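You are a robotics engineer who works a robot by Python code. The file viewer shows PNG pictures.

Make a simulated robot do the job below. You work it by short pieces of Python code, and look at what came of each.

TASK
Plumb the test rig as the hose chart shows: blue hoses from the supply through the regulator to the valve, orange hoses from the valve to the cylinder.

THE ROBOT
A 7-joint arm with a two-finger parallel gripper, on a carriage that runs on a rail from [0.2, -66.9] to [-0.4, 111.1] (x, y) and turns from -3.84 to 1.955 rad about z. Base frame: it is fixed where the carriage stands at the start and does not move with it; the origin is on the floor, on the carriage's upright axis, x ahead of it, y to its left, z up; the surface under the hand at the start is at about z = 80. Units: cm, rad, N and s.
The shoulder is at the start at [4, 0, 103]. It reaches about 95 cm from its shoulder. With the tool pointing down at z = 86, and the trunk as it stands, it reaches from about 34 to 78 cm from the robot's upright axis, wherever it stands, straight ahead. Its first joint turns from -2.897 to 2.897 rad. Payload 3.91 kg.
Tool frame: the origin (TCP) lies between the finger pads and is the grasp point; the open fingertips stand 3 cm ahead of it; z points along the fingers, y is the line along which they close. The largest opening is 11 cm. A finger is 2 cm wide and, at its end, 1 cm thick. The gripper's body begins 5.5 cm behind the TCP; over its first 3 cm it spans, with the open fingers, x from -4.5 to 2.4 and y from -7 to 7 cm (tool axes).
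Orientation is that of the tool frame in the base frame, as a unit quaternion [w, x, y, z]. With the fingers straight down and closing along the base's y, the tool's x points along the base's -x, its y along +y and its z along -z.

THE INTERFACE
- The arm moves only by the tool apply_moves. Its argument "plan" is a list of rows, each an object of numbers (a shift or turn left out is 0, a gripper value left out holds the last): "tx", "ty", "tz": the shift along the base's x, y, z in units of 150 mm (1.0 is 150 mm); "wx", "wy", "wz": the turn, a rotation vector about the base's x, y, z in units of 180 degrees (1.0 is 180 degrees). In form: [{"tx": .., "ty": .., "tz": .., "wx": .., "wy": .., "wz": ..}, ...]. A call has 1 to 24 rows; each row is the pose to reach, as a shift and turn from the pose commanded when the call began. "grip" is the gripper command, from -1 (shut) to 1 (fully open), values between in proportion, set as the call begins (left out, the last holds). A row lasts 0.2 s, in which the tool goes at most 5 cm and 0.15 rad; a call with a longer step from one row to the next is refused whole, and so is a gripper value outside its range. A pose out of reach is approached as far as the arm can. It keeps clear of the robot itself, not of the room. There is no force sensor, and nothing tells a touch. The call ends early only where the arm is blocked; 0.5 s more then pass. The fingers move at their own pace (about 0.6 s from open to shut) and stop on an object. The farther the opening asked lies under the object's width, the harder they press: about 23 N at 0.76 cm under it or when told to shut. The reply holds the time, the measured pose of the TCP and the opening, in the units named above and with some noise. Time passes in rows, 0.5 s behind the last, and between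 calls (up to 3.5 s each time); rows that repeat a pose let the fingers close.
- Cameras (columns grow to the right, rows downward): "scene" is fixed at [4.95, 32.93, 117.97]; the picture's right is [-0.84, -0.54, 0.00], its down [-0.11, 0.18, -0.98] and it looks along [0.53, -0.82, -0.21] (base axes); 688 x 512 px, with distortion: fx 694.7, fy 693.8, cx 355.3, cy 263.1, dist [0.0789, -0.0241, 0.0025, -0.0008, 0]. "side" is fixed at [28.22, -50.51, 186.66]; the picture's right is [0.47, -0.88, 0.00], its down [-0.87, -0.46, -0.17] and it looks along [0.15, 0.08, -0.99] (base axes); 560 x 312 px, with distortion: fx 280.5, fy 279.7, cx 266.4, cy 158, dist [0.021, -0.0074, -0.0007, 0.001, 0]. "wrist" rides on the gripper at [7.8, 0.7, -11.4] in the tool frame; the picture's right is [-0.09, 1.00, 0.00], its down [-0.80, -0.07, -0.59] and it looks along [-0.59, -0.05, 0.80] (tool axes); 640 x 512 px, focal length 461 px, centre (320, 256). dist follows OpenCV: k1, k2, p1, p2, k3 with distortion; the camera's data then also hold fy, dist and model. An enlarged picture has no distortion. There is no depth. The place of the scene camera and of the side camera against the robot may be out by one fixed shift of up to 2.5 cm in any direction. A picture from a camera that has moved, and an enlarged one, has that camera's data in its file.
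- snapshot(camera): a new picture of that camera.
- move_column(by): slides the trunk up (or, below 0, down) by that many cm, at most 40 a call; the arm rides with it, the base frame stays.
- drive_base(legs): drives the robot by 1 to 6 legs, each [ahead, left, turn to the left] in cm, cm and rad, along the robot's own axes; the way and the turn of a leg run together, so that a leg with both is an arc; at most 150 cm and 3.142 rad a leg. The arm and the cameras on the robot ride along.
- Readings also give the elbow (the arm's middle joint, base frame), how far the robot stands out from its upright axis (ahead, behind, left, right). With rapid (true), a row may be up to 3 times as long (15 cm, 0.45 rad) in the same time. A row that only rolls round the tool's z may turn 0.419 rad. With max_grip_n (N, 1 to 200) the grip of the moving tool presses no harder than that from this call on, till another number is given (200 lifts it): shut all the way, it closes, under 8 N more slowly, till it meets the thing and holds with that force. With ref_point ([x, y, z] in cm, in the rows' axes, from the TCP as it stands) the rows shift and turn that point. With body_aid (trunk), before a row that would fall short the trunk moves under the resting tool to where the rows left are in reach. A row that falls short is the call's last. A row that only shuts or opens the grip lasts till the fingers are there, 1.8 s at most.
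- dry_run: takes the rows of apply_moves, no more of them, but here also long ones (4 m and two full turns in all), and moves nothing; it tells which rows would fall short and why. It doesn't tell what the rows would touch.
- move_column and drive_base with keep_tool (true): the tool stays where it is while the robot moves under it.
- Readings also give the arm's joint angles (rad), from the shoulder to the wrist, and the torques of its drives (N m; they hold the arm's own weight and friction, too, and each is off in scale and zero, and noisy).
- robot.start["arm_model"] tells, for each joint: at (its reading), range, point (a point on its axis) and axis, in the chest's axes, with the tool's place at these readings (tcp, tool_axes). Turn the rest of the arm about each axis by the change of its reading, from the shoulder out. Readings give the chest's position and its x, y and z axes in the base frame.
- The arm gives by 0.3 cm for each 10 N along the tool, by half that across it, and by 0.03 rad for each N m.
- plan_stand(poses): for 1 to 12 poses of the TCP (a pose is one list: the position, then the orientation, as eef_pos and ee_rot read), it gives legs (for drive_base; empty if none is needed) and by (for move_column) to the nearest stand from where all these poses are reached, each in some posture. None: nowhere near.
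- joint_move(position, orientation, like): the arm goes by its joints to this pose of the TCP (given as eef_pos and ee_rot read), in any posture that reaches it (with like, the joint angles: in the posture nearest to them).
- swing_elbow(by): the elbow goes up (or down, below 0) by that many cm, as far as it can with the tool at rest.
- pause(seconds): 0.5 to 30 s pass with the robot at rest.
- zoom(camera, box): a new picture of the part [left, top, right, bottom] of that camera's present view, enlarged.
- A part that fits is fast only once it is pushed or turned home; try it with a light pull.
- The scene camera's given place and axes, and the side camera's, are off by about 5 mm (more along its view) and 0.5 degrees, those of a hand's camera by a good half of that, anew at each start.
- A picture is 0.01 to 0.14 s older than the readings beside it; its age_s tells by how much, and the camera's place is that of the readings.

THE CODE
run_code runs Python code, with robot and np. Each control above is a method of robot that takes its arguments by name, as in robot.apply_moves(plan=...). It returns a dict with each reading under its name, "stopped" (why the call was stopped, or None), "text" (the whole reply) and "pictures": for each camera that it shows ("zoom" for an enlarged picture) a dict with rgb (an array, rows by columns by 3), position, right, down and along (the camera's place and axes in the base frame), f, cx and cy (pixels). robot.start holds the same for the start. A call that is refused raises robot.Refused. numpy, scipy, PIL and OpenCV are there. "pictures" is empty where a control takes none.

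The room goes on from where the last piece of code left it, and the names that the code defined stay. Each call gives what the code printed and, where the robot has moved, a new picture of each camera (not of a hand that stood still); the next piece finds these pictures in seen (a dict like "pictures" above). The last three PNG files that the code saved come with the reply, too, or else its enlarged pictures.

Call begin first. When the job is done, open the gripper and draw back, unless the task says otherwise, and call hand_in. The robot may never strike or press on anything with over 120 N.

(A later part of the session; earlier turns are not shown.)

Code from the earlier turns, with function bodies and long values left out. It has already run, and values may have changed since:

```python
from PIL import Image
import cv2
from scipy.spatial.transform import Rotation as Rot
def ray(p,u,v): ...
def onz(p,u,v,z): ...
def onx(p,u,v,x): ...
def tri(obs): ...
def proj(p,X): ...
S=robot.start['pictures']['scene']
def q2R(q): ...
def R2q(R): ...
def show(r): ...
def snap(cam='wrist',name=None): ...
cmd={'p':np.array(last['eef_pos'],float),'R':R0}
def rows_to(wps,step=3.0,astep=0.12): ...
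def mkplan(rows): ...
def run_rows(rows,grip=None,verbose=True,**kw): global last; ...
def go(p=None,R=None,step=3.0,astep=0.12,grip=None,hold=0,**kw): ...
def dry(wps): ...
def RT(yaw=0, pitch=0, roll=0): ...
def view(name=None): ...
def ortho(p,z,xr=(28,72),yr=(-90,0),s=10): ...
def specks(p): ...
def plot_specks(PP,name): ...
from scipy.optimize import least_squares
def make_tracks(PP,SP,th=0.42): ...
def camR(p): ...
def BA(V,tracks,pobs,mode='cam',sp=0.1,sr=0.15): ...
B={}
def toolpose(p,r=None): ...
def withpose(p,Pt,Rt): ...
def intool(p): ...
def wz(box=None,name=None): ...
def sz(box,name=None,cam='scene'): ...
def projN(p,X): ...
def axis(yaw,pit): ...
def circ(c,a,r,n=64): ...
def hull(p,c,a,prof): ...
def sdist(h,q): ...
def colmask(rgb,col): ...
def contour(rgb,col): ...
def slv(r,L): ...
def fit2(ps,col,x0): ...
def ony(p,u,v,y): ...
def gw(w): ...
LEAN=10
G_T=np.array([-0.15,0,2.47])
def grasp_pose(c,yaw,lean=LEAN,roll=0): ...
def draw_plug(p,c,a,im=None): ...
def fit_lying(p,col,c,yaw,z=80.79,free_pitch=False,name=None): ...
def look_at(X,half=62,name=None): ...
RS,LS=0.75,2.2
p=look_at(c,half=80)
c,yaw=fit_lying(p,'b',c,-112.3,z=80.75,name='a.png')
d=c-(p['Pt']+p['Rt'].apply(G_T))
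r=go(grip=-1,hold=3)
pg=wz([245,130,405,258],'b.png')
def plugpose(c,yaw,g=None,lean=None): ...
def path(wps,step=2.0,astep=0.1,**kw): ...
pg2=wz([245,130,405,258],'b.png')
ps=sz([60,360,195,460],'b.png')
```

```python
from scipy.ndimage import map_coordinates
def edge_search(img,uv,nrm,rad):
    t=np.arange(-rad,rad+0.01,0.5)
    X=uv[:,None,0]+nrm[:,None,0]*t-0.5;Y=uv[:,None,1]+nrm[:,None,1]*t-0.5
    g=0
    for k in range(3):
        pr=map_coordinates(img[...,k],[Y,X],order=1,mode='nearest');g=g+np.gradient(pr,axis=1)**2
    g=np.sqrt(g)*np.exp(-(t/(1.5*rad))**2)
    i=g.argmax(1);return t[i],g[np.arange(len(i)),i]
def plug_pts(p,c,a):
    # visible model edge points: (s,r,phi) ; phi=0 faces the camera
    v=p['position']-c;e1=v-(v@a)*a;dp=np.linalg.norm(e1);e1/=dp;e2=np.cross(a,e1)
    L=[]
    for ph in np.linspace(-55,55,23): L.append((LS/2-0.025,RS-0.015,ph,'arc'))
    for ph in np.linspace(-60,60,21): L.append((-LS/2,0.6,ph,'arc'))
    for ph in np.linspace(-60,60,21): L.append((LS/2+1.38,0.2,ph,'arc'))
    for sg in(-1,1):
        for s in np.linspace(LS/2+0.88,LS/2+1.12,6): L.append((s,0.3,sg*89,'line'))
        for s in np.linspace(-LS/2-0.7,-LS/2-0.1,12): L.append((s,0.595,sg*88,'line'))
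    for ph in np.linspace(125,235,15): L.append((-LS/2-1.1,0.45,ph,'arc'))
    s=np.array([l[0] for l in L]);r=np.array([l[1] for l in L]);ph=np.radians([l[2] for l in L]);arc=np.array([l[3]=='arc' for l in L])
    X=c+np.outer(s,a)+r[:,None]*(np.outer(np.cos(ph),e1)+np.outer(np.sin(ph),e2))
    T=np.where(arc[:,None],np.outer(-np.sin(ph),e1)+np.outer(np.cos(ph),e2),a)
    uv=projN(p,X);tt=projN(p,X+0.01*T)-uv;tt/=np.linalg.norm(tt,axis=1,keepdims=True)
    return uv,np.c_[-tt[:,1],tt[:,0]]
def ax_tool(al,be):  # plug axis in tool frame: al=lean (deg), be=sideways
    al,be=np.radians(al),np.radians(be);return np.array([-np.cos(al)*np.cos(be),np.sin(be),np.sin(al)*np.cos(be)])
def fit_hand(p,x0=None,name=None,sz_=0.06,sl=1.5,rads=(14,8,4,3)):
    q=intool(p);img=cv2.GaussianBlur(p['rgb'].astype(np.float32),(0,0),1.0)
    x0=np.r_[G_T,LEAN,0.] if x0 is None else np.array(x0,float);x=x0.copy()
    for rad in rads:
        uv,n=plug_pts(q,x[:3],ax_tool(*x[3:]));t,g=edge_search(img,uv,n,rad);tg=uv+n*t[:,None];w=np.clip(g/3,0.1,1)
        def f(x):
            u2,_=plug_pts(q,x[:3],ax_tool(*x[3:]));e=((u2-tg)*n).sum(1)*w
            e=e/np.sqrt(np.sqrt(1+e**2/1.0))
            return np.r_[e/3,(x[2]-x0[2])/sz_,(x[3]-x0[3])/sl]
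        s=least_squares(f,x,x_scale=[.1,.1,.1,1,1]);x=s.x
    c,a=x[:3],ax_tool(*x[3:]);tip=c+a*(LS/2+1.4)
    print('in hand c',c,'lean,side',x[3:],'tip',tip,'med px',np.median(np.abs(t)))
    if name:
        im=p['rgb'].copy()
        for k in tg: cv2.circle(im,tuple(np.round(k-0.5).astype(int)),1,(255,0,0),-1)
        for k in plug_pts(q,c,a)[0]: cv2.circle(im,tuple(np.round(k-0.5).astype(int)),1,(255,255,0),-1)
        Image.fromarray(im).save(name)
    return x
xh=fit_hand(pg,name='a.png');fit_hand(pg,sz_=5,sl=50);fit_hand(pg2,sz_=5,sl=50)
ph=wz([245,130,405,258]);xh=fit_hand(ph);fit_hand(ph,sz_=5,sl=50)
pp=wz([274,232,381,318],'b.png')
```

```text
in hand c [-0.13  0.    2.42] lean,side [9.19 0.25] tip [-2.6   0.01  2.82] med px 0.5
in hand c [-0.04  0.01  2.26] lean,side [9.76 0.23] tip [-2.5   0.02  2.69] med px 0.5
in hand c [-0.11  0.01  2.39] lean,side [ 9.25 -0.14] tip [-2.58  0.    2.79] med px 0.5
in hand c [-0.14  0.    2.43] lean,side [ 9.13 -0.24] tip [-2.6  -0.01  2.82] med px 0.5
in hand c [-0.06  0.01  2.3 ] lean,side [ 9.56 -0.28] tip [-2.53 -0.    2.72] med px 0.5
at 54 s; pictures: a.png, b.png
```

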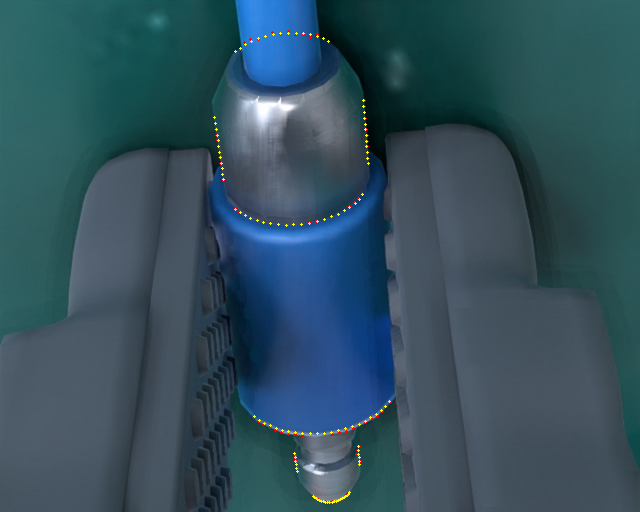

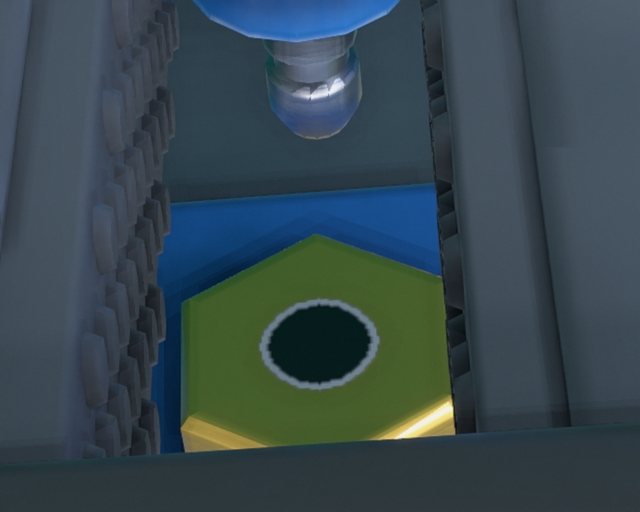

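```python
def ring(p,X=None,uv=None,rg=0.41):
    # bright ring around the dark hole; returns ellipse centre and ridge points
    rgb=p['rgb'].astype(np.float32)
    if uv is None: uv=projN(p,np.array([X]))[0]
    g=cv2.GaussianBlur(rgb.max(-1),(0,0),1.2)
    dep=np.linalg.norm((X if X is not None else 0)-p['position']);rp=rg*p['f']/dep
    m=(g<max(55,0)).astype(np.uint8);n,lab,st,ce=cv2.connectedComponentsWithStats(m)
    cand=[(np.linalg.norm(ce[i]-uv),i) for i in range(1,n) if 0.25*np.pi*rp**2<st[i,4]<1.3*np.pi*rp**2]
    i=min(cand)[1];c0=ce[i]+0.5
    cs,_=cv2.findContours((lab==i).astype(np.uint8),cv2.RETR_EXTERNAL,cv2.CHAIN_APPROX_NONE);q=cs[0][:,0,:]+0.5
    b=cv2.GaussianBlur(rgb[...,2],(0,0),1.0);d=q-c0;t=np.linspace(0.95,1.35,61)
    pr=map_coordinates(b,[c0[1]+d[:,1,None]*t-0.5,c0[0]+d[:,0,None]*t-0.5],order=1)
    w=np.clip(pr-(0.7*pr.max(1,keepdims=True)+0.3*pr.min(1,keepdims=True)),0,None);tt=(w*t).sum(1)/w.sum(1)
    return c0+d*tt[:,None]
def fit_port(p,X,rg=0.41,free_n=False,q=None):
    q=ring(p,np.array(X,float)) if q is None else q
    D=np.array([ray(p,*k)[1] for k in q]);o=p['position']
    def f(x):
        n=axis(x[3],x[4]);Y=o+D*(((x[:3]-o)@n)/(D@n))[:,None]
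        return np.r_[(np.linalg.norm(Y-x[:3],axis=1)-rg)/0.005,x[3:]*(0.01 if free_n else 30)]
    e=cv2.fitEllipse(q.astype(np.float32));d=ray(p,*e[0])[1];X0=o+d*np.linalg.norm(np.array(X)-o)
    s=least_squares(f,np.r_[X0,0,0],loss='soft_l1');return s.x[:3],s.x[3:],np.sqrt((s.fun**2).mean())*0.005
AIR=np.array([63.75,-8.6,86.0])
for fn in (False,True):
    X,n,e=fit_port(pp,AIR,free_n=fn);print(X,n,round(e,4))
X,n,e=fit_port(pp,AIR);uvc=projN(pp,[X])[0];print('on z=86',onz(pp,*uvc,86.0),'on x',onx(pp,*uvc,63.75))
tipw=pp['Pt']+pp['Rt'].apply(xh[:3]+ax_tool(*xh[3:])*(LS/2+1.4));print('tip',tipw,'axis',pp['Rt'].apply(ax_tool(*xh[3:])))
# scene camera: port and ferrule end
Xs,res_=tri([(pp,*uvc),(ps,212,267)]);print('port by scene+wrist',Xs,res_)
fe=pp['Pt']+pp['Rt'].apply(xh[:3]-ax_tool(*xh[3:])*(LS/2+1.1));print('ferrule end',fe)
sh=np.array([212,267])-projN(ps,[X])[0];print('shift',sh)
ps2=dict(ps);ps2['position']=ps['position']+0
o,d=ray(ps,212,267);ps2['position']=ps['position']+(X-(o+d*((X-o)@d)))+d*0
im=draw_plug(ps2,pp['Pt']+pp['Rt'].apply(xh[:3]),pp['Rt'].apply(ax_tool(*xh[3:])));Image.fromarray(im).save('a.png');print(ps2['position']-ps['position'])
```

```text
[64.73 -8.69 85.18] [0.   0.03] 0.0059
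[64.6  -8.68 85.29] [0.25 0.95] 0.0055
on z=86 [63.73 -8.63 86.  ] on x [63.75 -8.64 85.99]
tip [61.43 -8.47 86.04] axis [ 1.   -0.01  0.02]
port by scene+wrist [61.32 -8.38 88.42] [0.35, 0.35]
ferrule end [56.73 -8.43 85.96]
shift [  71.39 -116.2 ]
[ 0.24  1.73 -1.96]
at 54 s; pictures: a.png
```

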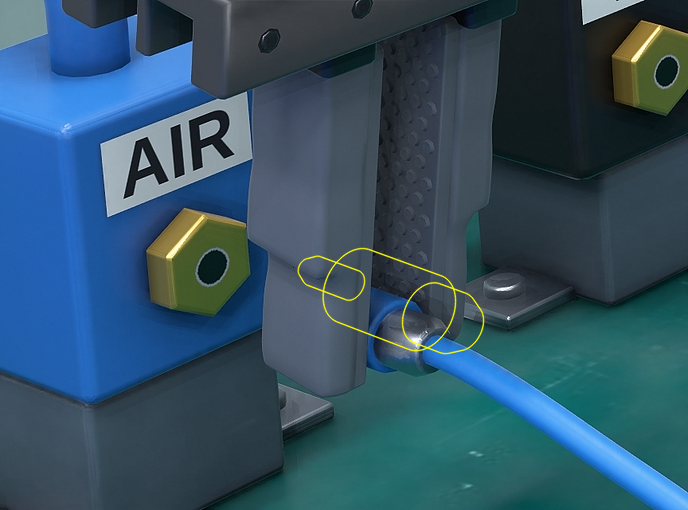

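```python
Xp=onz(pp,*uvc,86.0)
RG=0.41*np.linalg.norm(Xp-pp['position'])/np.linalg.norm(X-pp['position']);print(RG)
qs=ring(ps,X=ray(ps,212,267)[0]+ray(ps,212,267)[1]*78,uv=np.array([212,267]));es=cv2.fitEllipse(qs.astype(np.float32));print(es)
def shifted(ps,uv,X):
    q=dict(ps);o,d=ray(ps,*uv);q['position']=ps['position']+(X-(o+d*((X-o)@d)));return q
ps2=shifted(ps,es[0],Xp);print(ps2['position']-ps['position'],fit_port(ps2,Xp,rg=RG,q=qs))
cw,aw=pp['Pt']+pp['Rt'].apply(xh[:3]),pp['Rt'].apply(ax_tool(*xh[3:]))
im=draw_plug(ps2,cw,aw);Image.fromarray(cv2.resize(im[200:420,170:490],None,fx=3,fy=3,interpolation=cv2.INTER_CUBIC)).save('a.png')
```

```text
0.3846213941079077
((212.3560028076172, 267.17919921875), (28.330472946166992, 39.00299835205078), 29.957141876220703)
[ 0.07  1.2  -1.56] (array([64.85, -9.45, 85.42]), array([-0.01,  0.  ]), np.float64(0.004479707665110881))
at 54 s; pictures: a.png
```

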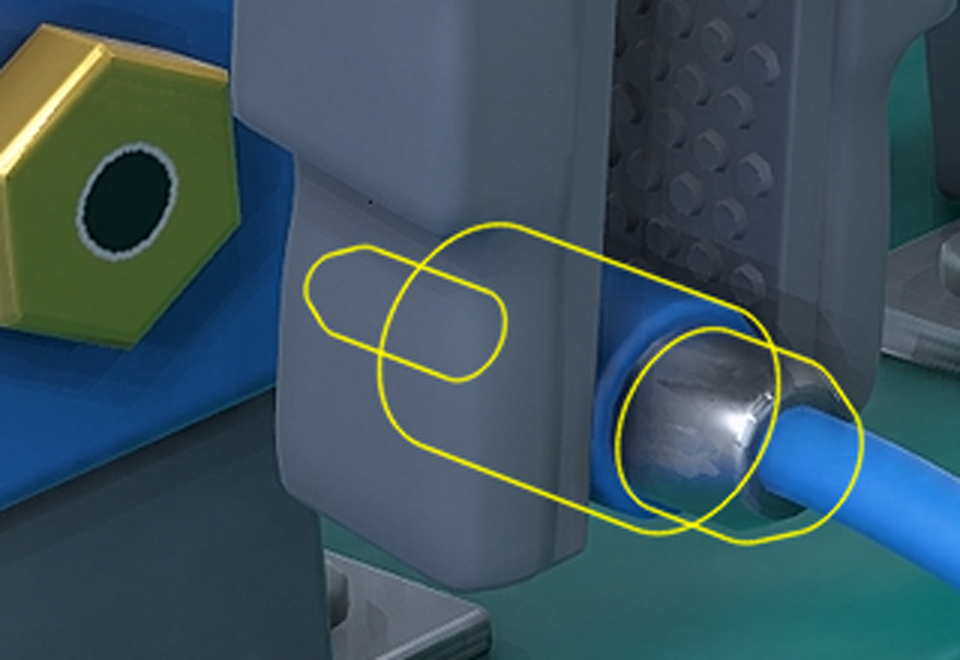

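```python
PORT=dict(AIR=[63.75,-8.63,86],IN=[63.75,-21.65,86],OUT=[63.75,-26.65,86],A=[63.75,-39.6,86],P=[63.75,-44.1,86],B=[63.75,-48.6,86],REAR=[63.75,-61.6,86],ROD=[63.75,-77.6,86])
PORT={k:np.array(v,float) for k,v in PORT.items()}
guess=dict(AIR=(101,411),IN=(192,372),OUT=(221,359),A=(284,332),P=(304,324),B=(321,316),REAR=(365,298),ROD=(409,279))
nob=[]
for k,(u,v) in guess.items():
    o,d=ray(S,u,v);c=np.array([d@S['right'],d@S['down'],d@S['along']])
    z=sz([u-58,v-43,u+57,v+43]);uv=projN(z,[o+d*50])[0]
    try:
        q=ring(z,X=o+d*np.linalg.norm(PORT[k]-o)*0.9,uv=uv);e=cv2.fitEllipse(q.astype(np.float32))
        print(k,np.array(e[0])-uv,np.array(e[1]));nob.append((PORT[k],(e[0][0]-z['cx'])/z['f'],(e[0][1]-z['cy'])/z['f']))
    except Exception as ex: print(k,'fail',ex)
RS0=camR(S)
def sres(x,nob):
    R=Rot.from_rotvec(np.radians(x[3:]))*RS0;c=R.inv().apply(np.array([n[0] for n in nob])-S['position']-x[:3])
    return np.r_[((c[:,:2]/c[:,2:]-np.array([n[1:] for n in nob]))*694/0.4).ravel(),x[:3]/2,x[3:]/0.5]
s=least_squares(sres,np.zeros(6),args=(nob,),loss='soft_l1');print(s.x,s.fun[:-6]*0.4)
def scal(p,x):
    q=dict(p);M=(Rot.from_rotvec(np.radians(x[3:]))*RS0).as_matrix();q['position']=S['position']+x[:3];q['right'],q['down'],q['along']=M[:,0],M[:,1],M[:,2];return q
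xs=s.x
TT=np.c_[(B['cam']['T']+B['eef']['T'])/2,np.full(len(B['cam']['T']),80.0)]
nob2=[]
for box in ([100,400,330,512],[230,330,460,500],[400,290,630,460]):
    z=sz(box);zc=scal(z,xs);g=cv2.cvtColor(z['rgb'],cv2.COLOR_RGB2GRAY).astype(np.float32);d=cv2.GaussianBlur(g,(0,0),1.5)-cv2.GaussianBlur(g,(0,0),5)
    bg=cv2.medianBlur(z['rgb'],21).astype(int);green=cv2.erode((((bg[...,1]-bg[...,0])>22)&((bg[...,1]-bg[...,2])>-6)).astype(np.uint8),np.ones((25,25)))>0
    vv,uu=np.nonzero((d==cv2.dilate(d,np.ones((9,9))))&(d>5)&green);Q=np.c_[uu,vv]+0.5
    for X,uv in zip(TT,projN(zc,TT)):
        dd=np.linalg.norm(Q-uv,axis=1);i=dd.argmin()
        if dd[i]<7 and np.sort(dd)[1]>10: nob2.append((X,(Q[i,0]-z['cx'])/z['f'],(Q[i,1]-z['cy'])/z['f']))
s=least_squares(sres,xs,args=(nob+nob2,),loss='soft_l1');print(len(nob2),s.x,s.fun[:-6]*0.4);xs=s.x
ps2=shifted(scal(ps,xs),es[0],Xp);print(ps2['position']-scal(ps,xs)['position'])
im=draw_plug(ps2,cw,aw);Image.fromarray(cv2.resize(im[200:420,170:490],None,fx=3,fy=3,interpolation=cv2.INTER_CUBIC)).save('a.png')
```

```text
AIR [2.3  9.96] [32.83 45.27]
IN [3.79 6.63] [26.04 38.22]
OUT [3.59 9.28] [24.04 36.23]
A [4.43 7.7 ] [19.43 31.98]
P [0.17 5.83] [18.17 30.72]
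B [5.38 7.47] [16.85 29.59]
REAR [5.08 1.94] [13.99 26.96]
ROD [138.3  241.81] [  9.8  132.13]
[-1.69  2.02 -0.28  0.46  0.06  0.14] [ -0.16  -0.16  -0.    -0.05   0.     0.03   0.42  -0.01   0.09   0.18
  -0.16   0.35   0.56   0.18 -20.9  -40.48]
52 [-1.2   1.91 -0.72  0.36 -0.07 -0.06] [ -0.8   -0.01  -0.21  -0.07  -0.12  -0.03   0.4   -0.1    0.09   0.08
  -0.17   0.26   0.52   0.11 -21.04 -40.5    0.05  -0.04   0.06   0.
   0.05   0.1    0.23   0.14   0.02  -0.1    0.01   0.06  -0.01  -0.05
  -0.23   0.07   0.04  -0.07  -0.11   0.05   0.01   0.07   0.18  -0.05
   0.09  -0.14  -0.1    0.05   0.31   0.04  -0.09  -0.    -0.46  -0.11
  -0.02   0.07   0.24   0.06   0.03  -0.11  -0.    -0.    -0.29   0.02
   0.21  -0.2    0.09  -0.14  -0.05   0.     0.04   0.19   0.2   -0.13
   0.12  -0.09  -0.06   0.03   0.     0.22  -0.1   -0.01   0.13   0.03
  -0.03   0.01  -0.01  -0.06   0.16  -0.14  -0.11   0.08   0.19   0.14
   0.07  -0.07  -0.23  -0.05  -0.12  -0.02  -0.09   0.09   0.25   0.06
  -0.05  -0.13   0.1    0.18   0.17  -0.04  -0.07   0.15  -0.02  -0.05
   0.    -0.07   0.    -0.14  -0.14   0.13  -0.04   0.07  -0.08   0.14]
[0.04 0.05 0.01]
at 54 s; pictures: a.png
```

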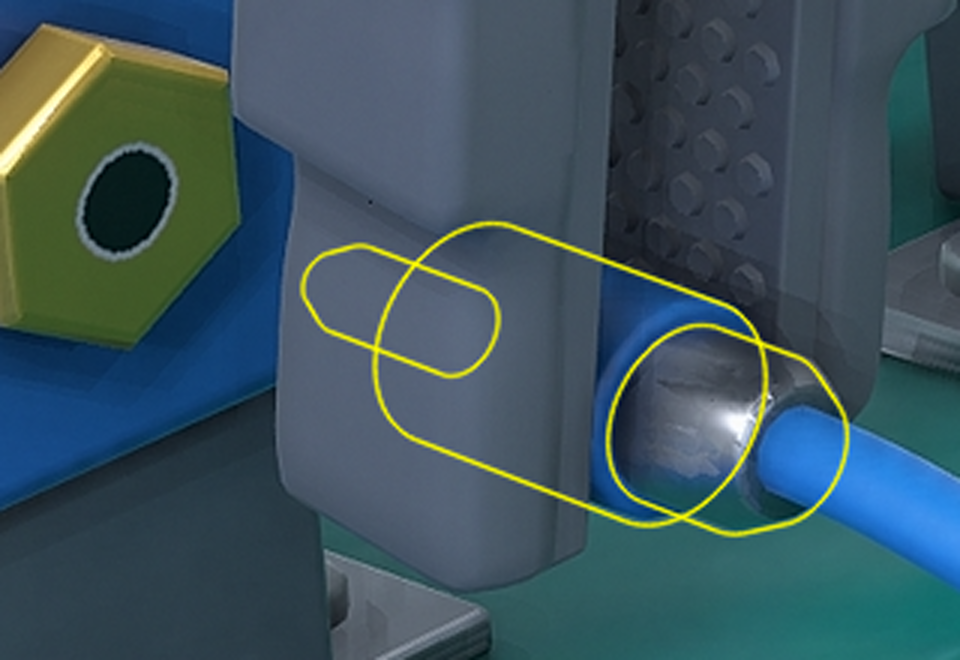

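```python
AM=robot.start['arm_model']
def jac(r,pt=None):
    q=np.array(r['joint angles'])-np.array(AM['at']);R=Rot.identity();t=np.zeros(3);ax=[];ps_=[]
    for i in range(7):
        a=R.apply(AM['axis'][i]);p_=R.apply(AM['point'][i])+t;ax.append(a);ps_.append(p_)
        Ri=Rot.from_rotvec(a/np.linalg.norm(a)*q[i]);R=Ri*R;t=Ri.apply(t-p_)+p_
    tcp=R.apply(AM['tcp'])+t;C=np.array(r['chest axes']).T
    if pt is not None: tcp=tcp+C.T@pt
    return np.array([C@np.cross(a,tcp-p_)/100 for a,p_ in zip(ax,ps_)])
def force(r,r0):
    J=jac(r,cmd['R'].apply(G_T));dt=np.array(r['joint torques'])-np.array(r0['joint torques']);w=np.array([1,1,1,1,2,2,2.])
    return np.linalg.lstsq(J*w[:,None],dt*w,rcond=None)[0]
def tipT(x): return x[:3]+ax_tool(*x[3:])*(LS/2+1.4)
def measure(name,x0=None,save=True):
    global xh
    ph=wz([245,130,405,258]);xh=fit_hand(ph,xh if x0 is None else x0,name='a.png' if save else None,sz_=0.03)
    u,v=projN(ph,[PORT[name]])[0];u=245+u/4;v=130+v/4
    pp=wz([round(u-53),round(v-55),round(u+54),round(v+31)],'b.png' if save else None)
    X,n,e=fit_port(pp,PORT[name],rg=RG);uv=projN(pp,[X])[0];Xz=onz(pp,*uv,86.0);Xx=onx(pp,*uv,PORT[name][0])
    tip=pp['Pt']+pp['Rt'].apply(tipT(xh));a=pp['Rt'].apply(ax_tool(*xh[3:]))
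    print('port size',X,'onz',Xz,'onx',Xx,'e',round(e,4));Xm=(2*X+Xz+Xx)/4
    print('tip',tip,'port-tip',Xm-tip,'axis yaw,pitch',np.degrees([np.arctan2(a[1],a[0]),np.arcsin(a[2])]))
    return Xm-tip,a,pp,Xm
def align(dv,a,stand):
    # turn about the tip so the axis is +x, and shift so the tip is `stand` before the port
    tip=cmd['p']+cmd['R'].apply(tipT(xh));R=Rot.from_rotvec(np.cross(a,[1,0,0]))*cmd['R']
    return tip+dv-[stand,0,0]-R.apply(tipT(xh)),R
dv,a,pp,Xm=measure('AIR',save=False)
go(*align(dv,a,1.0),step=0.6,hold=1)
dv,a,pp,Xm=measure('AIR')
```

```text
in hand c [-0.13  0.    2.42] lean,side [ 9.14 -0.23] tip [-2.6  -0.01  2.81] med px 0.5
port size [63.73 -8.64 86.  ] onz [63.73 -8.64 86.  ] onx [63.75 -8.64 85.99] e 0.0055
tip [61.42 -8.47 86.05] port-tip [ 2.32 -0.17 -0.05] axis yaw,pitch [-0.45  0.98]
pos [59.79, -8.74, 88.41] err [0.01 0.05 0.01] rerr(deg) [ 0.08  0.07 -0.1 ] w 1.34 q [-0.384, 0.682, -0.037, 1.632, -0.049, 0.681, 0.386]
in hand c [-0.13  0.    2.41] lean,side [ 9.19 -0.22] tip [-2.59 -0.01  2.81] med px 0.5
port size [63.8  -8.7  86.04] onz [63.84 -8.71 86.  ] onx [63.75 -8.7  86.09] e 0.0055
tip [62.84 -8.68 85.99] port-tip [ 0.96 -0.03  0.05] axis yaw,pitch [ 0.12 -0.19]
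at 55 s; pictures: scene, wrist, side, a.png, b.png
```

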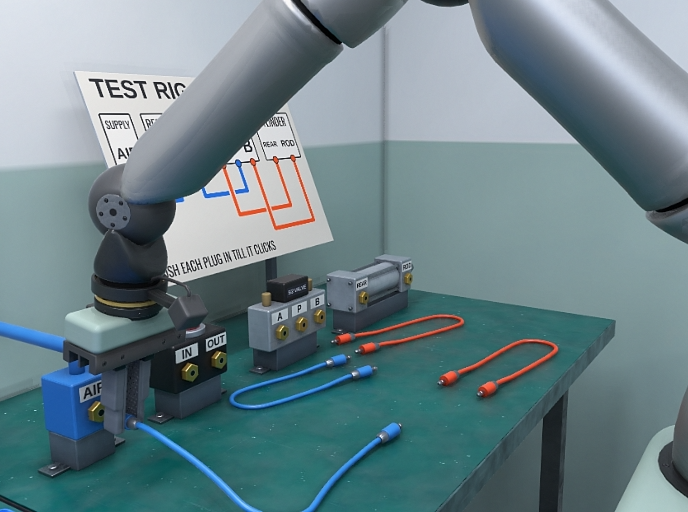

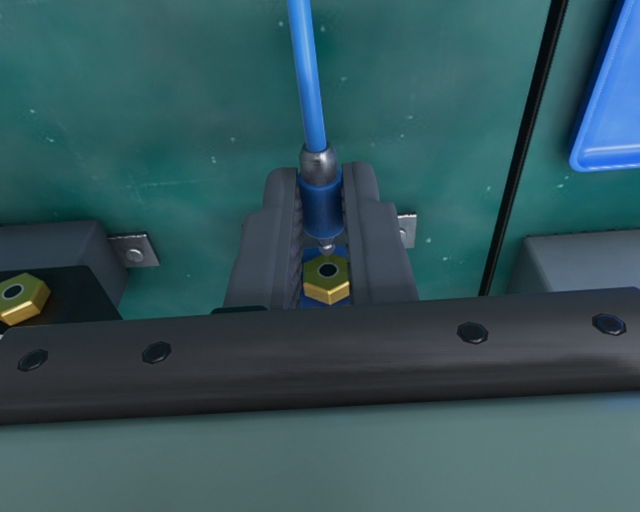

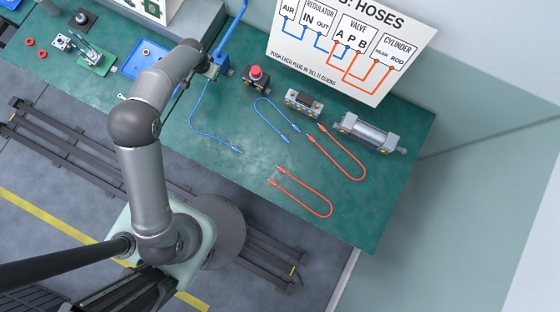

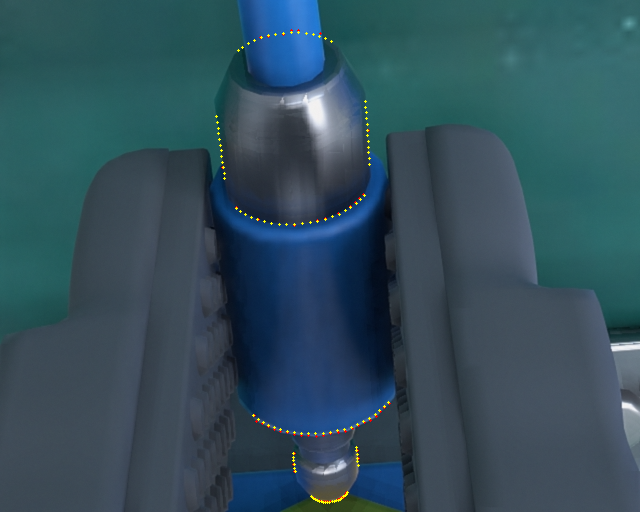

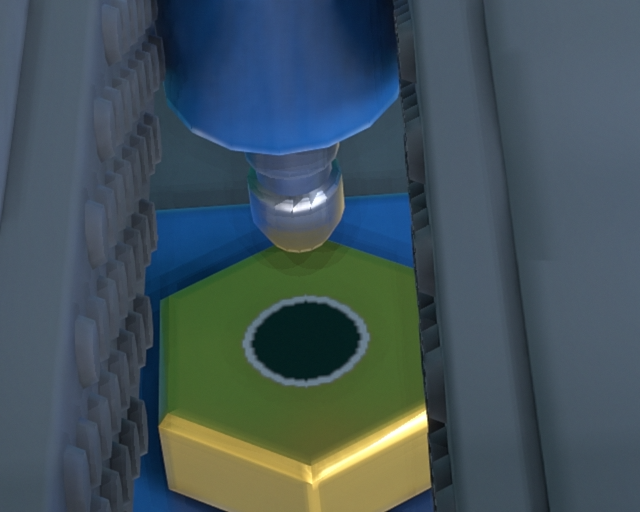

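```python
p_face,Rins=align(dv,a,0.0);Rins=cmd['R'];p_face=cmd['p']+dv
def push(depth,r0=None,step=0.25,name=None):
    r=go(p_face+[depth,0,0],Rins,step=step,hold=1,verbose=False)
    print('depth cmd',depth,'meas',np.array(r['eef_pos'])-p_face,'F',None if r0 is None else force(r,r0),'w',r['width'],r['joint torques'])
    if name: wz([274,200,381,286+0],name)
    return r
r0=push(-0.3);wz([274,210,381,296],'a.png')
r=push(0.15,r0);wz([274,210,381,296],'b.png')
r=push(0.5,r0);wz([274,210,381,296],'c.png');
```

```text
depth cmd -0.3 meas [-0.32  0.19 -0.03] F None w 1.34 [0.45, -21.52, -0.48, -6.93, -0.07, -0.21, 0.0]
depth cmd 0.15 meas [ 0.03  0.17 -0.12] F [ 0.64  0.1  -0.3 ] w 1.34 [0.81, -21.22, -0.23, -7.62, -0.09, -0.14, 0.01]
depth cmd 0.5 meas [ 0.36  0.08 -0.05] F [ 2.61  1.6  -0.43] w 1.34 [0.4, -21.55, 0.31, -8.61, -0.01, -0.68, -0.06]
at 57 s; pictures: scene, wrist, side, a.png, b.png, c.png
```

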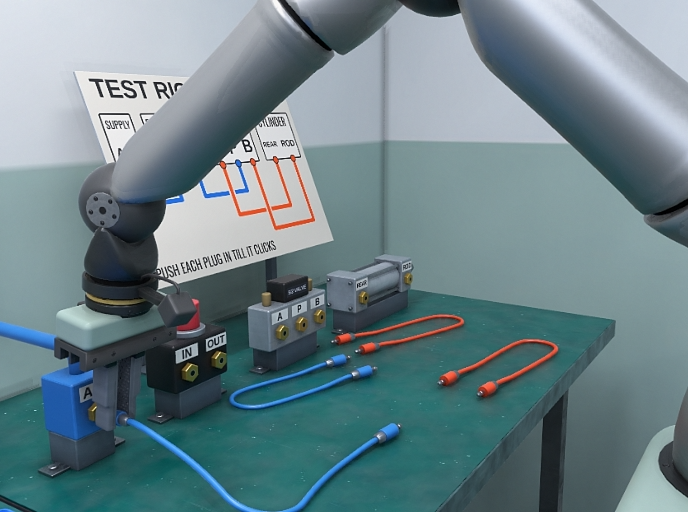

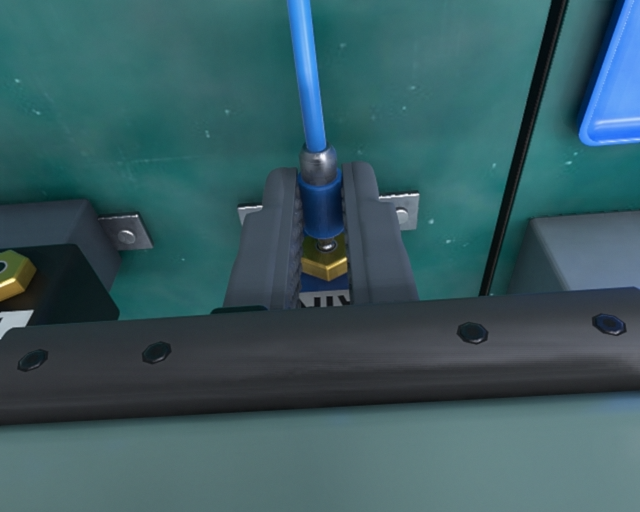

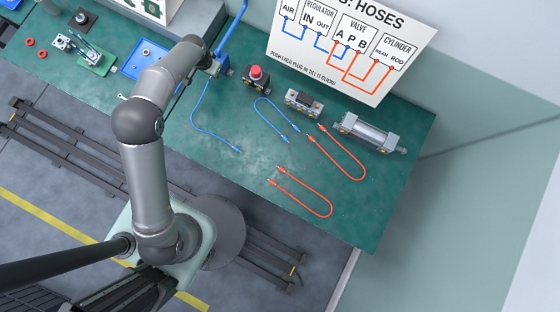

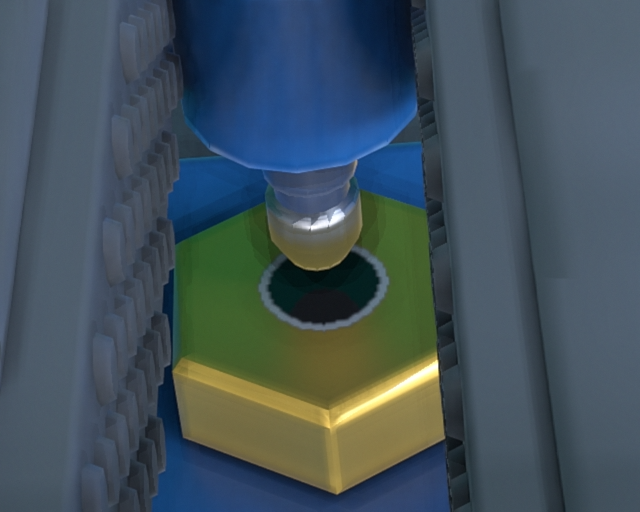

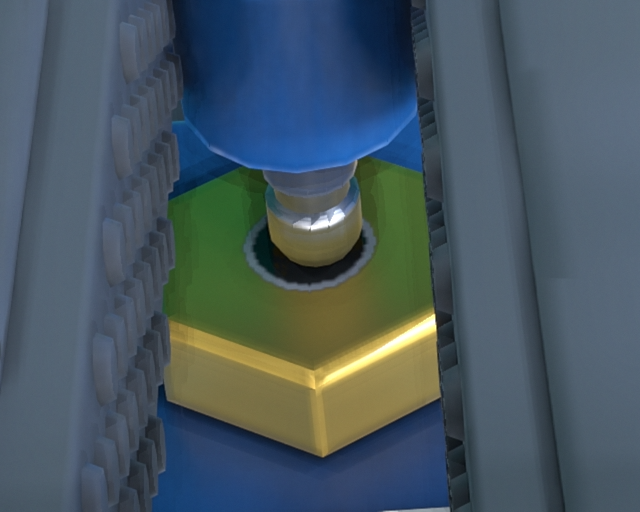

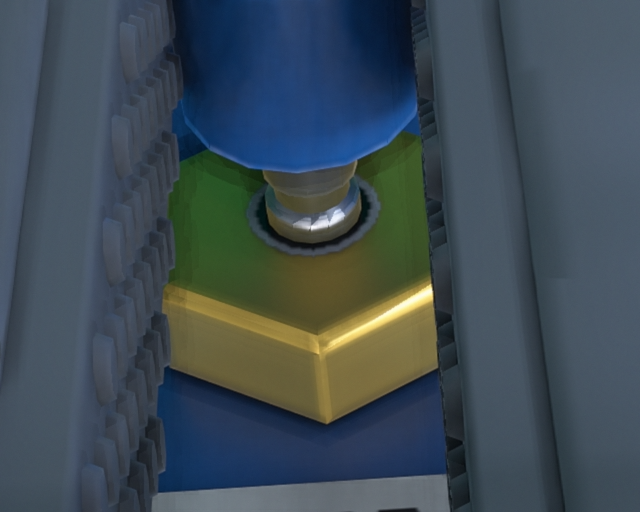

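```python
r=push(0.9,r0);wz([274,200,381,286],'a.png')
r=push(1.2,r0);wz([274,200,381,286],'b.png')
r=push(1.5,r0);wz([274,200,381,286],'c.png');
```

```text
depth cmd 0.9 meas [ 0.7   0.07 -0.05] F [ 3.38  0.72 -0.69] w 1.34 [1.08, -21.62, -0.36, -8.33, -0.09, -0.9, -0.06]
depth cmd 1.2 meas [ 0.92  0.03 -0.  ] F [ 7.37  2.03 -1.16] w 1.34 [0.92, -21.9, -0.57, -10.28, -0.13, -1.72, -0.04]
depth cmd 1.5 meas [ 1.07  0.11 -0.01] F [11.62  3.03 -2.73] w 1.34 [1.37, -21.74, -0.46, -11.48, -0.3, -2.7, -0.1]
at 60 s; pictures: scene, wrist, side, a.png, b.png, c.png
```

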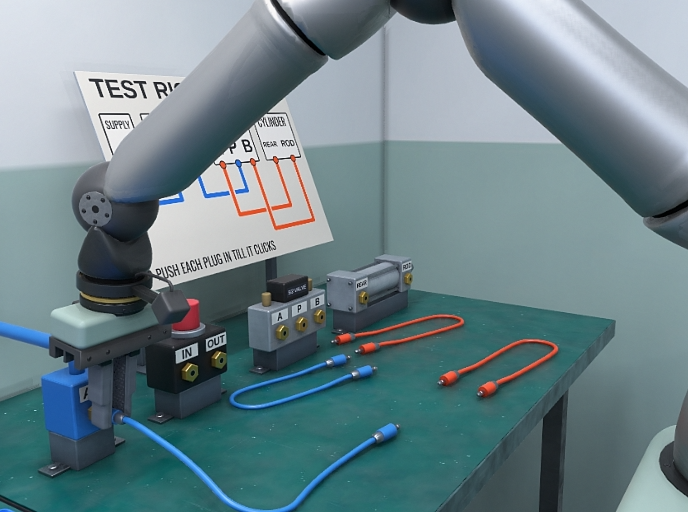

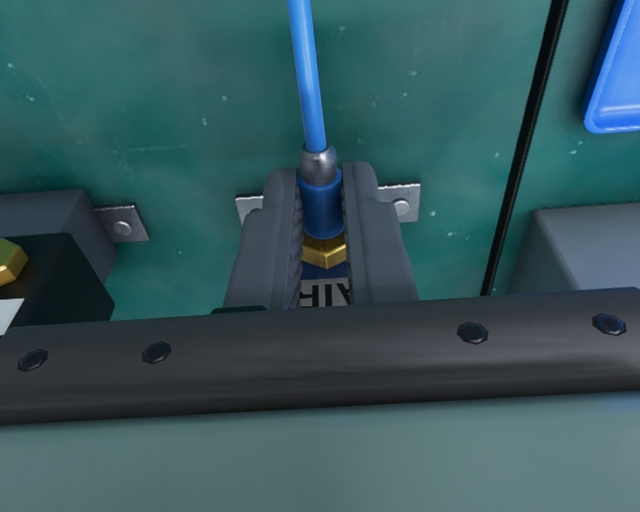

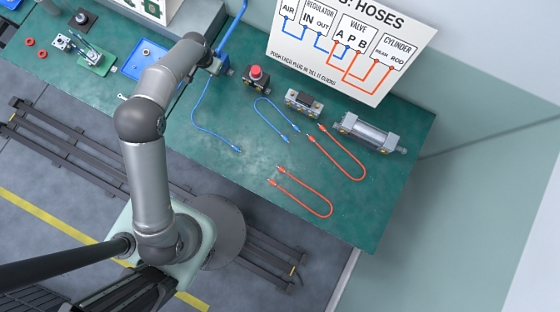

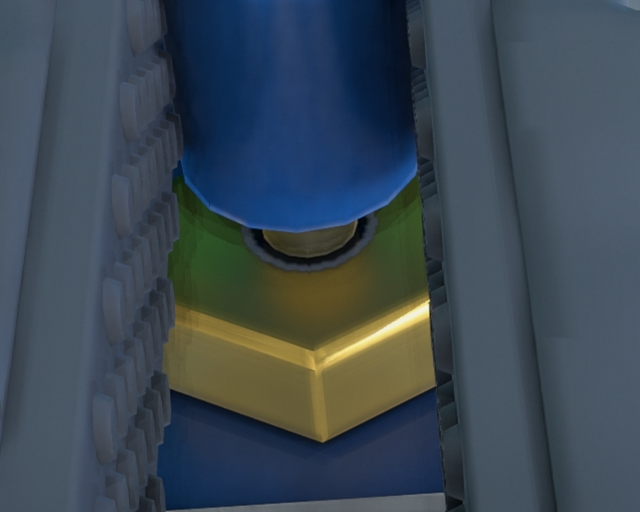

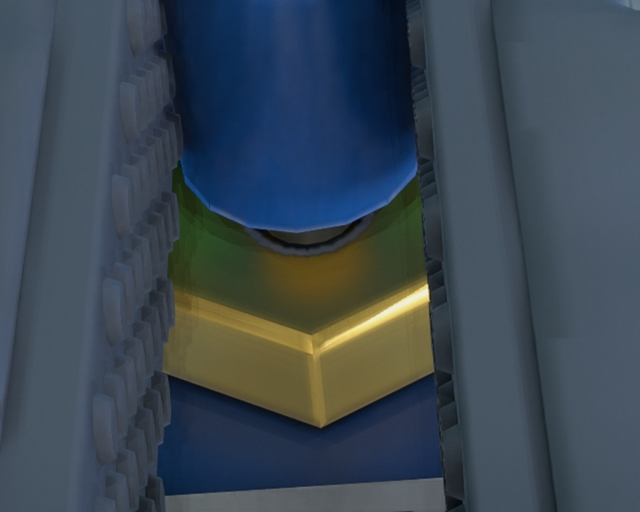

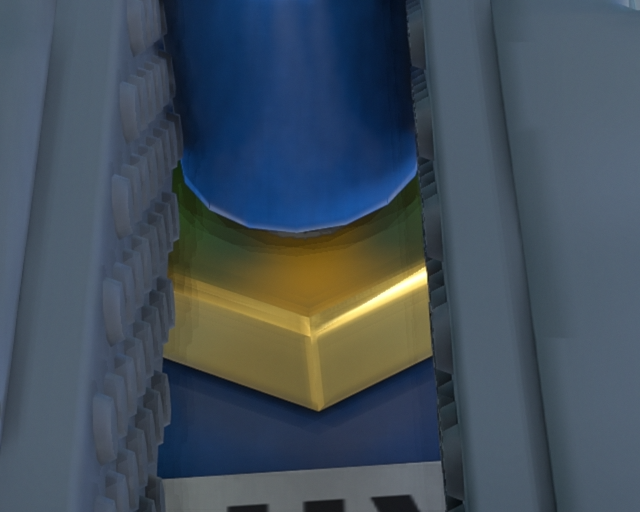

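```python
r=push(1.7,r0);wz([274,200,381,286],'a.png')
r=push(1.9,r0);wz([274,200,381,286],'b.png');
```

```text
depth cmd 1.7 meas [ 1.2   0.07 -0.03] F [ 9.48  1.99 -2.79] w 1.34 [0.9, -21.25, -1.29, -10.47, -0.39, -2.14, 0.01]
depth cmd 1.9 meas [1.46 0.02 0.04] F [10.71  1.9  -2.2 ] w 1.34 [1.51, -21.9, -1.27, -10.93, -0.43, -2.49, -0.02]
at 61 s; pictures: scene, wrist, side, a.png, b.png
```

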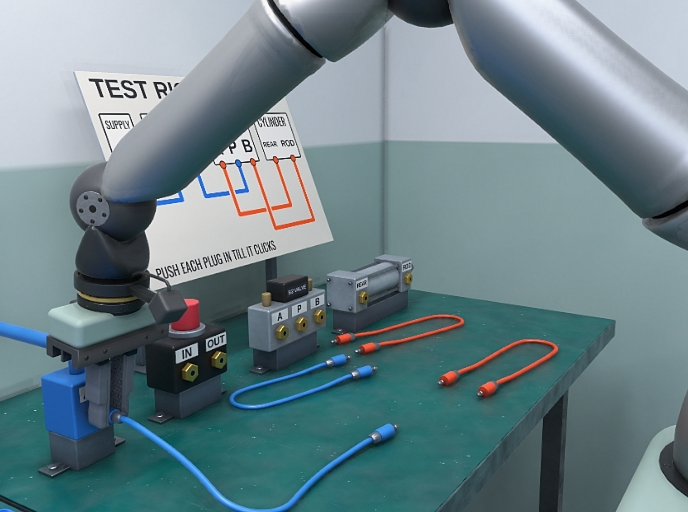

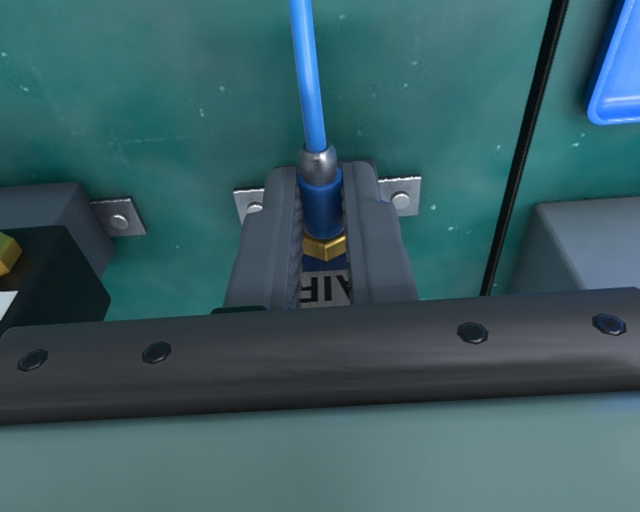

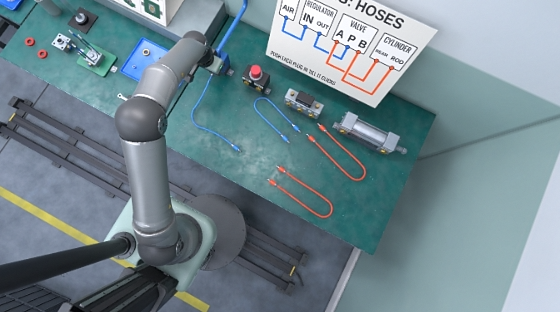

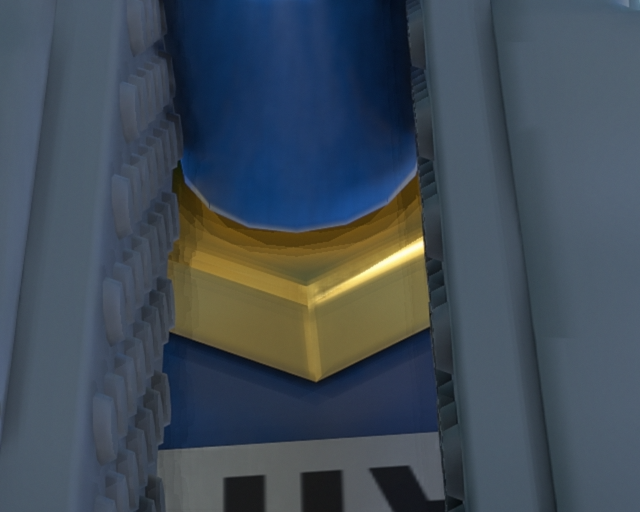

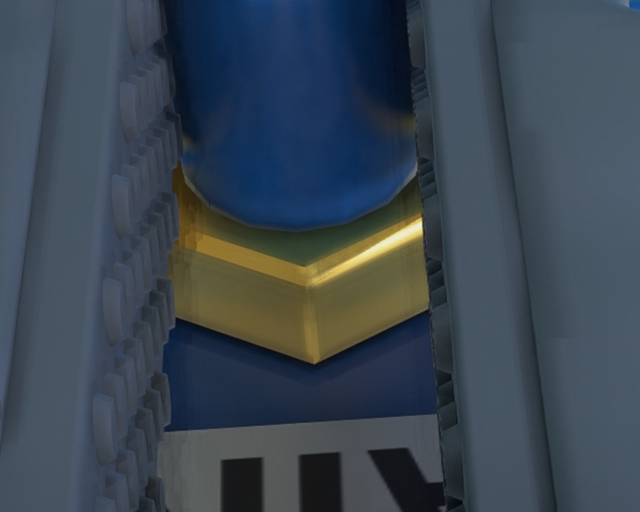

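```python
r=push(2.05,r0);wz([274,200,381,286],'a.png')
r=push(1.45,r0);wz([274,200,381,286],'b.png')
r=push(1.15,r0);wz([274,200,381,286],'c.png');
```

```text
depth cmd 2.05 meas [1.47 0.02 0.05] F [14.46  1.99 -1.86] w 1.34 [2.04, -22.72, -2.12, -12.55, -0.59, -3.31, -0.01]
depth cmd 1.45 meas [1.44 0.01 0.02] F [ 0.33  0.24 -1.27] w 1.34 [0.27, -20.76, -0.46, -6.76, -0.08, -0.22, -0.02]
depth cmd 1.15 meas [ 1.42  0.01 -0.  ] F [-8.54 -0.4   1.2 ] w 1.34 [-1.17, -20.73, 0.74, -4.15, 0.28, 1.7, 0.03]
at 63 s; pictures: scene, wrist, side, a.png, b.png, c.png
```

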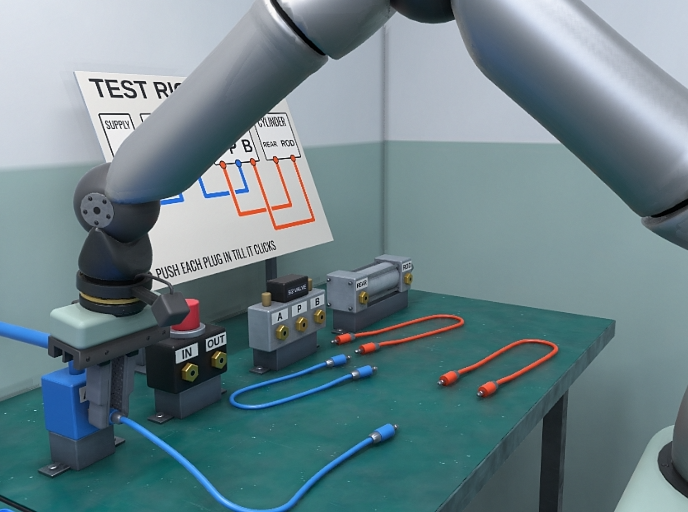

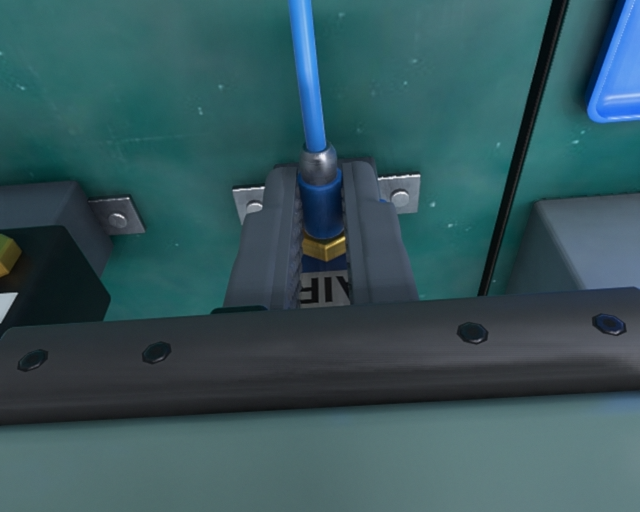

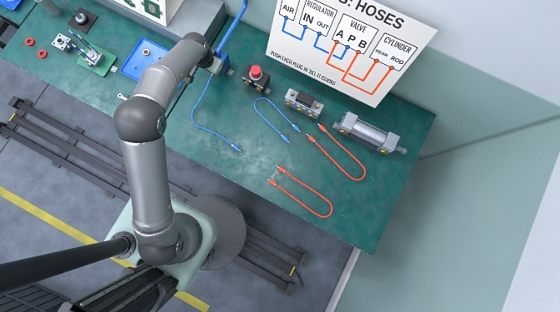

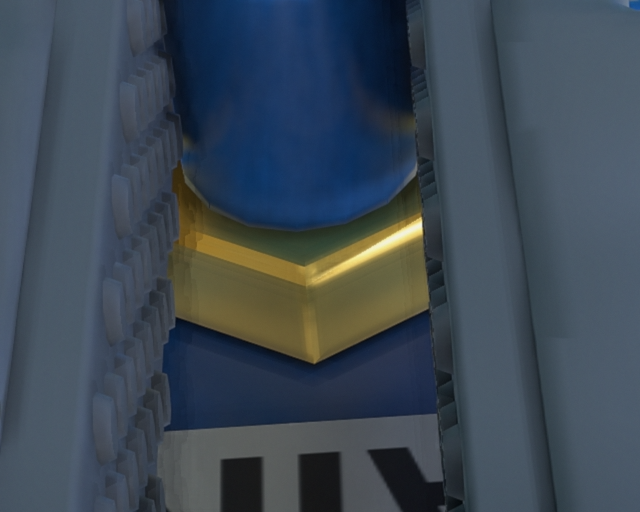

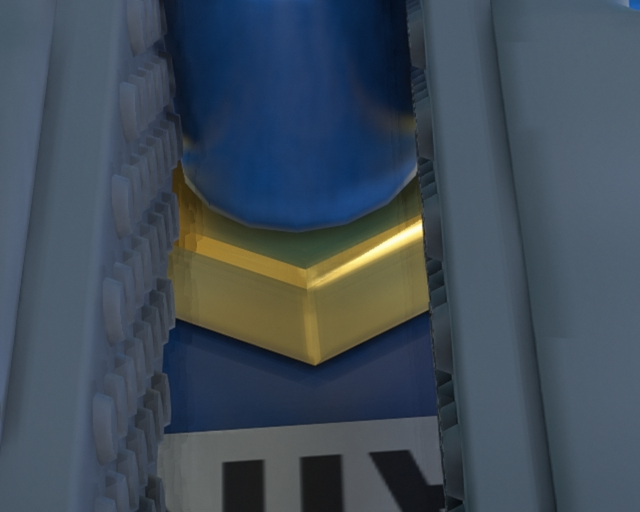

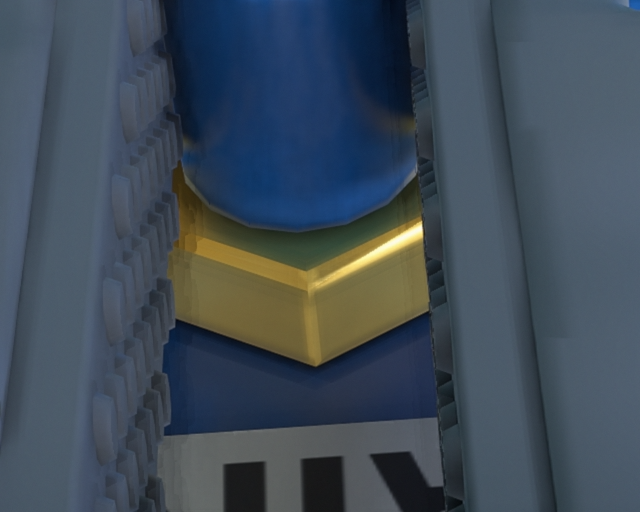

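```python
def release(neutral=1.45,w=3.0):
    go(p_face+[neutral,0,0],Rins,step=0.3,verbose=False)
    go(grip=gw(w),hold=2,verbose=False)
    path([(cmd['p']+[-0.8,0,2.5],cmd['R']),(cmd['p']+[-4,0,7],cmd['R'])],step=1.5)
release()
sz([50,360,185,460],'a.png')
Sc=scal(seen['scene'],xs)
print(onz(Sc,390,432,80.75),onz(Sc,398,426,80.75),onz(Sc,374,440,80.75))
zs=scal(sz([335,390,450,476],'b.png'),xs)
```

```text
pos [58.2, -8.74, 95.49] err [0.01 0.08 0.04] rerr(deg) [-0.27  0.07 -0.01] w 2.97 q [-0.398, 0.55, -0.038, 1.637, -0.054, 0.81, 0.393]
[ 40.87 -29.96  80.75] [ 40.85 -31.81  80.75] [ 41.41 -27.28  80.75]
at 66 s; pictures: scene, wrist, side, a.png, b.png
```

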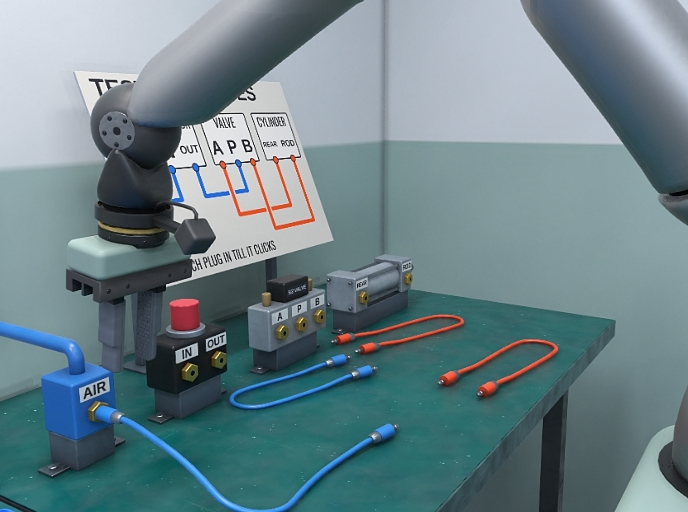

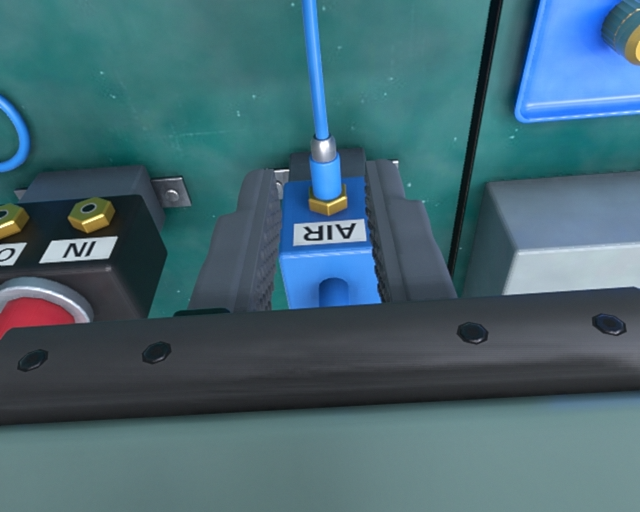

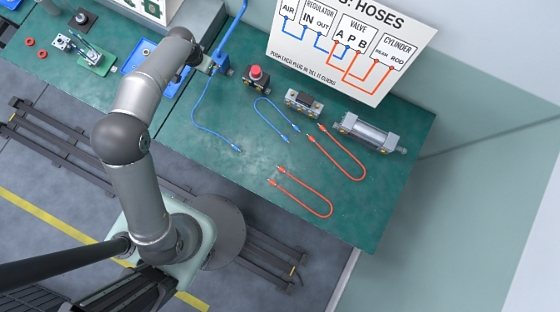

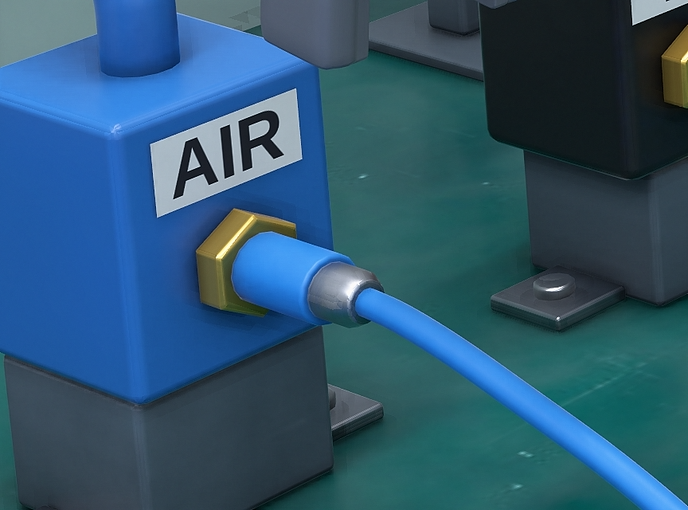

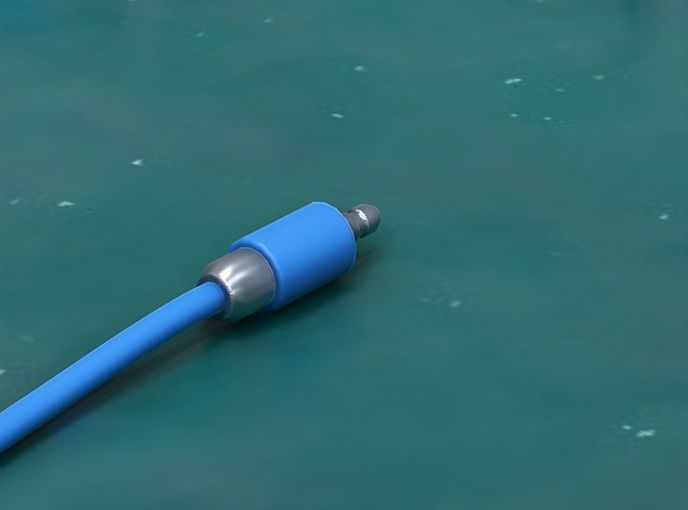

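```python
c,yaw=fit_lying(zs,'b',onz(zs,295,257,80.75),-97,z=80.75,free_pitch=True,name='b.png')
def hover(c,yaw,col,w=3.5,via=None,lean=None,roll=0):
    gp,gR=grasp_pose(c,yaw,LEAN if lean is None else lean,roll)
    path((via or [])+[(gp+[0,0,9],gR)],step=3.5,astep=0.13,grip=gw(w))
    go(gp+[0,0,2.5],gR,step=2,hold=1)
    p=look_at(c,half=80);c,yaw=fit_lying(p,col,c,yaw,z=80.75,name='a.png')
    fit_lying(p,col,c,yaw,z=80.75,free_pitch=True)
    return c,yaw,p
c,yaw,p=hover(c,yaw,'b',via=[(np.array([52,-14,96]),RT(-20,10))])
```

```text
plug [ 41.33 -29.32  80.75] yaw,pitch [-102.54    2.31] n 134 rms 0.5
pos [41.49, -28.61, 92.02] err [ 0.03  0.15 -0.14] rerr(deg) [0.21 0.04 0.23] w 3.46 q [-0.586, 0.307, -0.569, 2.232, -0.002, 0.695, 1.826]
pos [41.47, -28.63, 85.47] err [ 0.01  0.13 -0.19] rerr(deg) [0.23 0.2  0.22] w 3.46 q [-0.515, 0.463, -0.494, 2.262, 0.098, 0.518, 1.759]
plug [ 41.24 -29.35  80.75] yaw,pitch [-100.43    0.01] n 297 rms 1.26
plug [ 41.24 -29.34  80.75] yaw,pitch [-100.25    4.11] n 303 rms 1.21
at 71 s; pictures: scene, wrist, side, b.png, a.png
```

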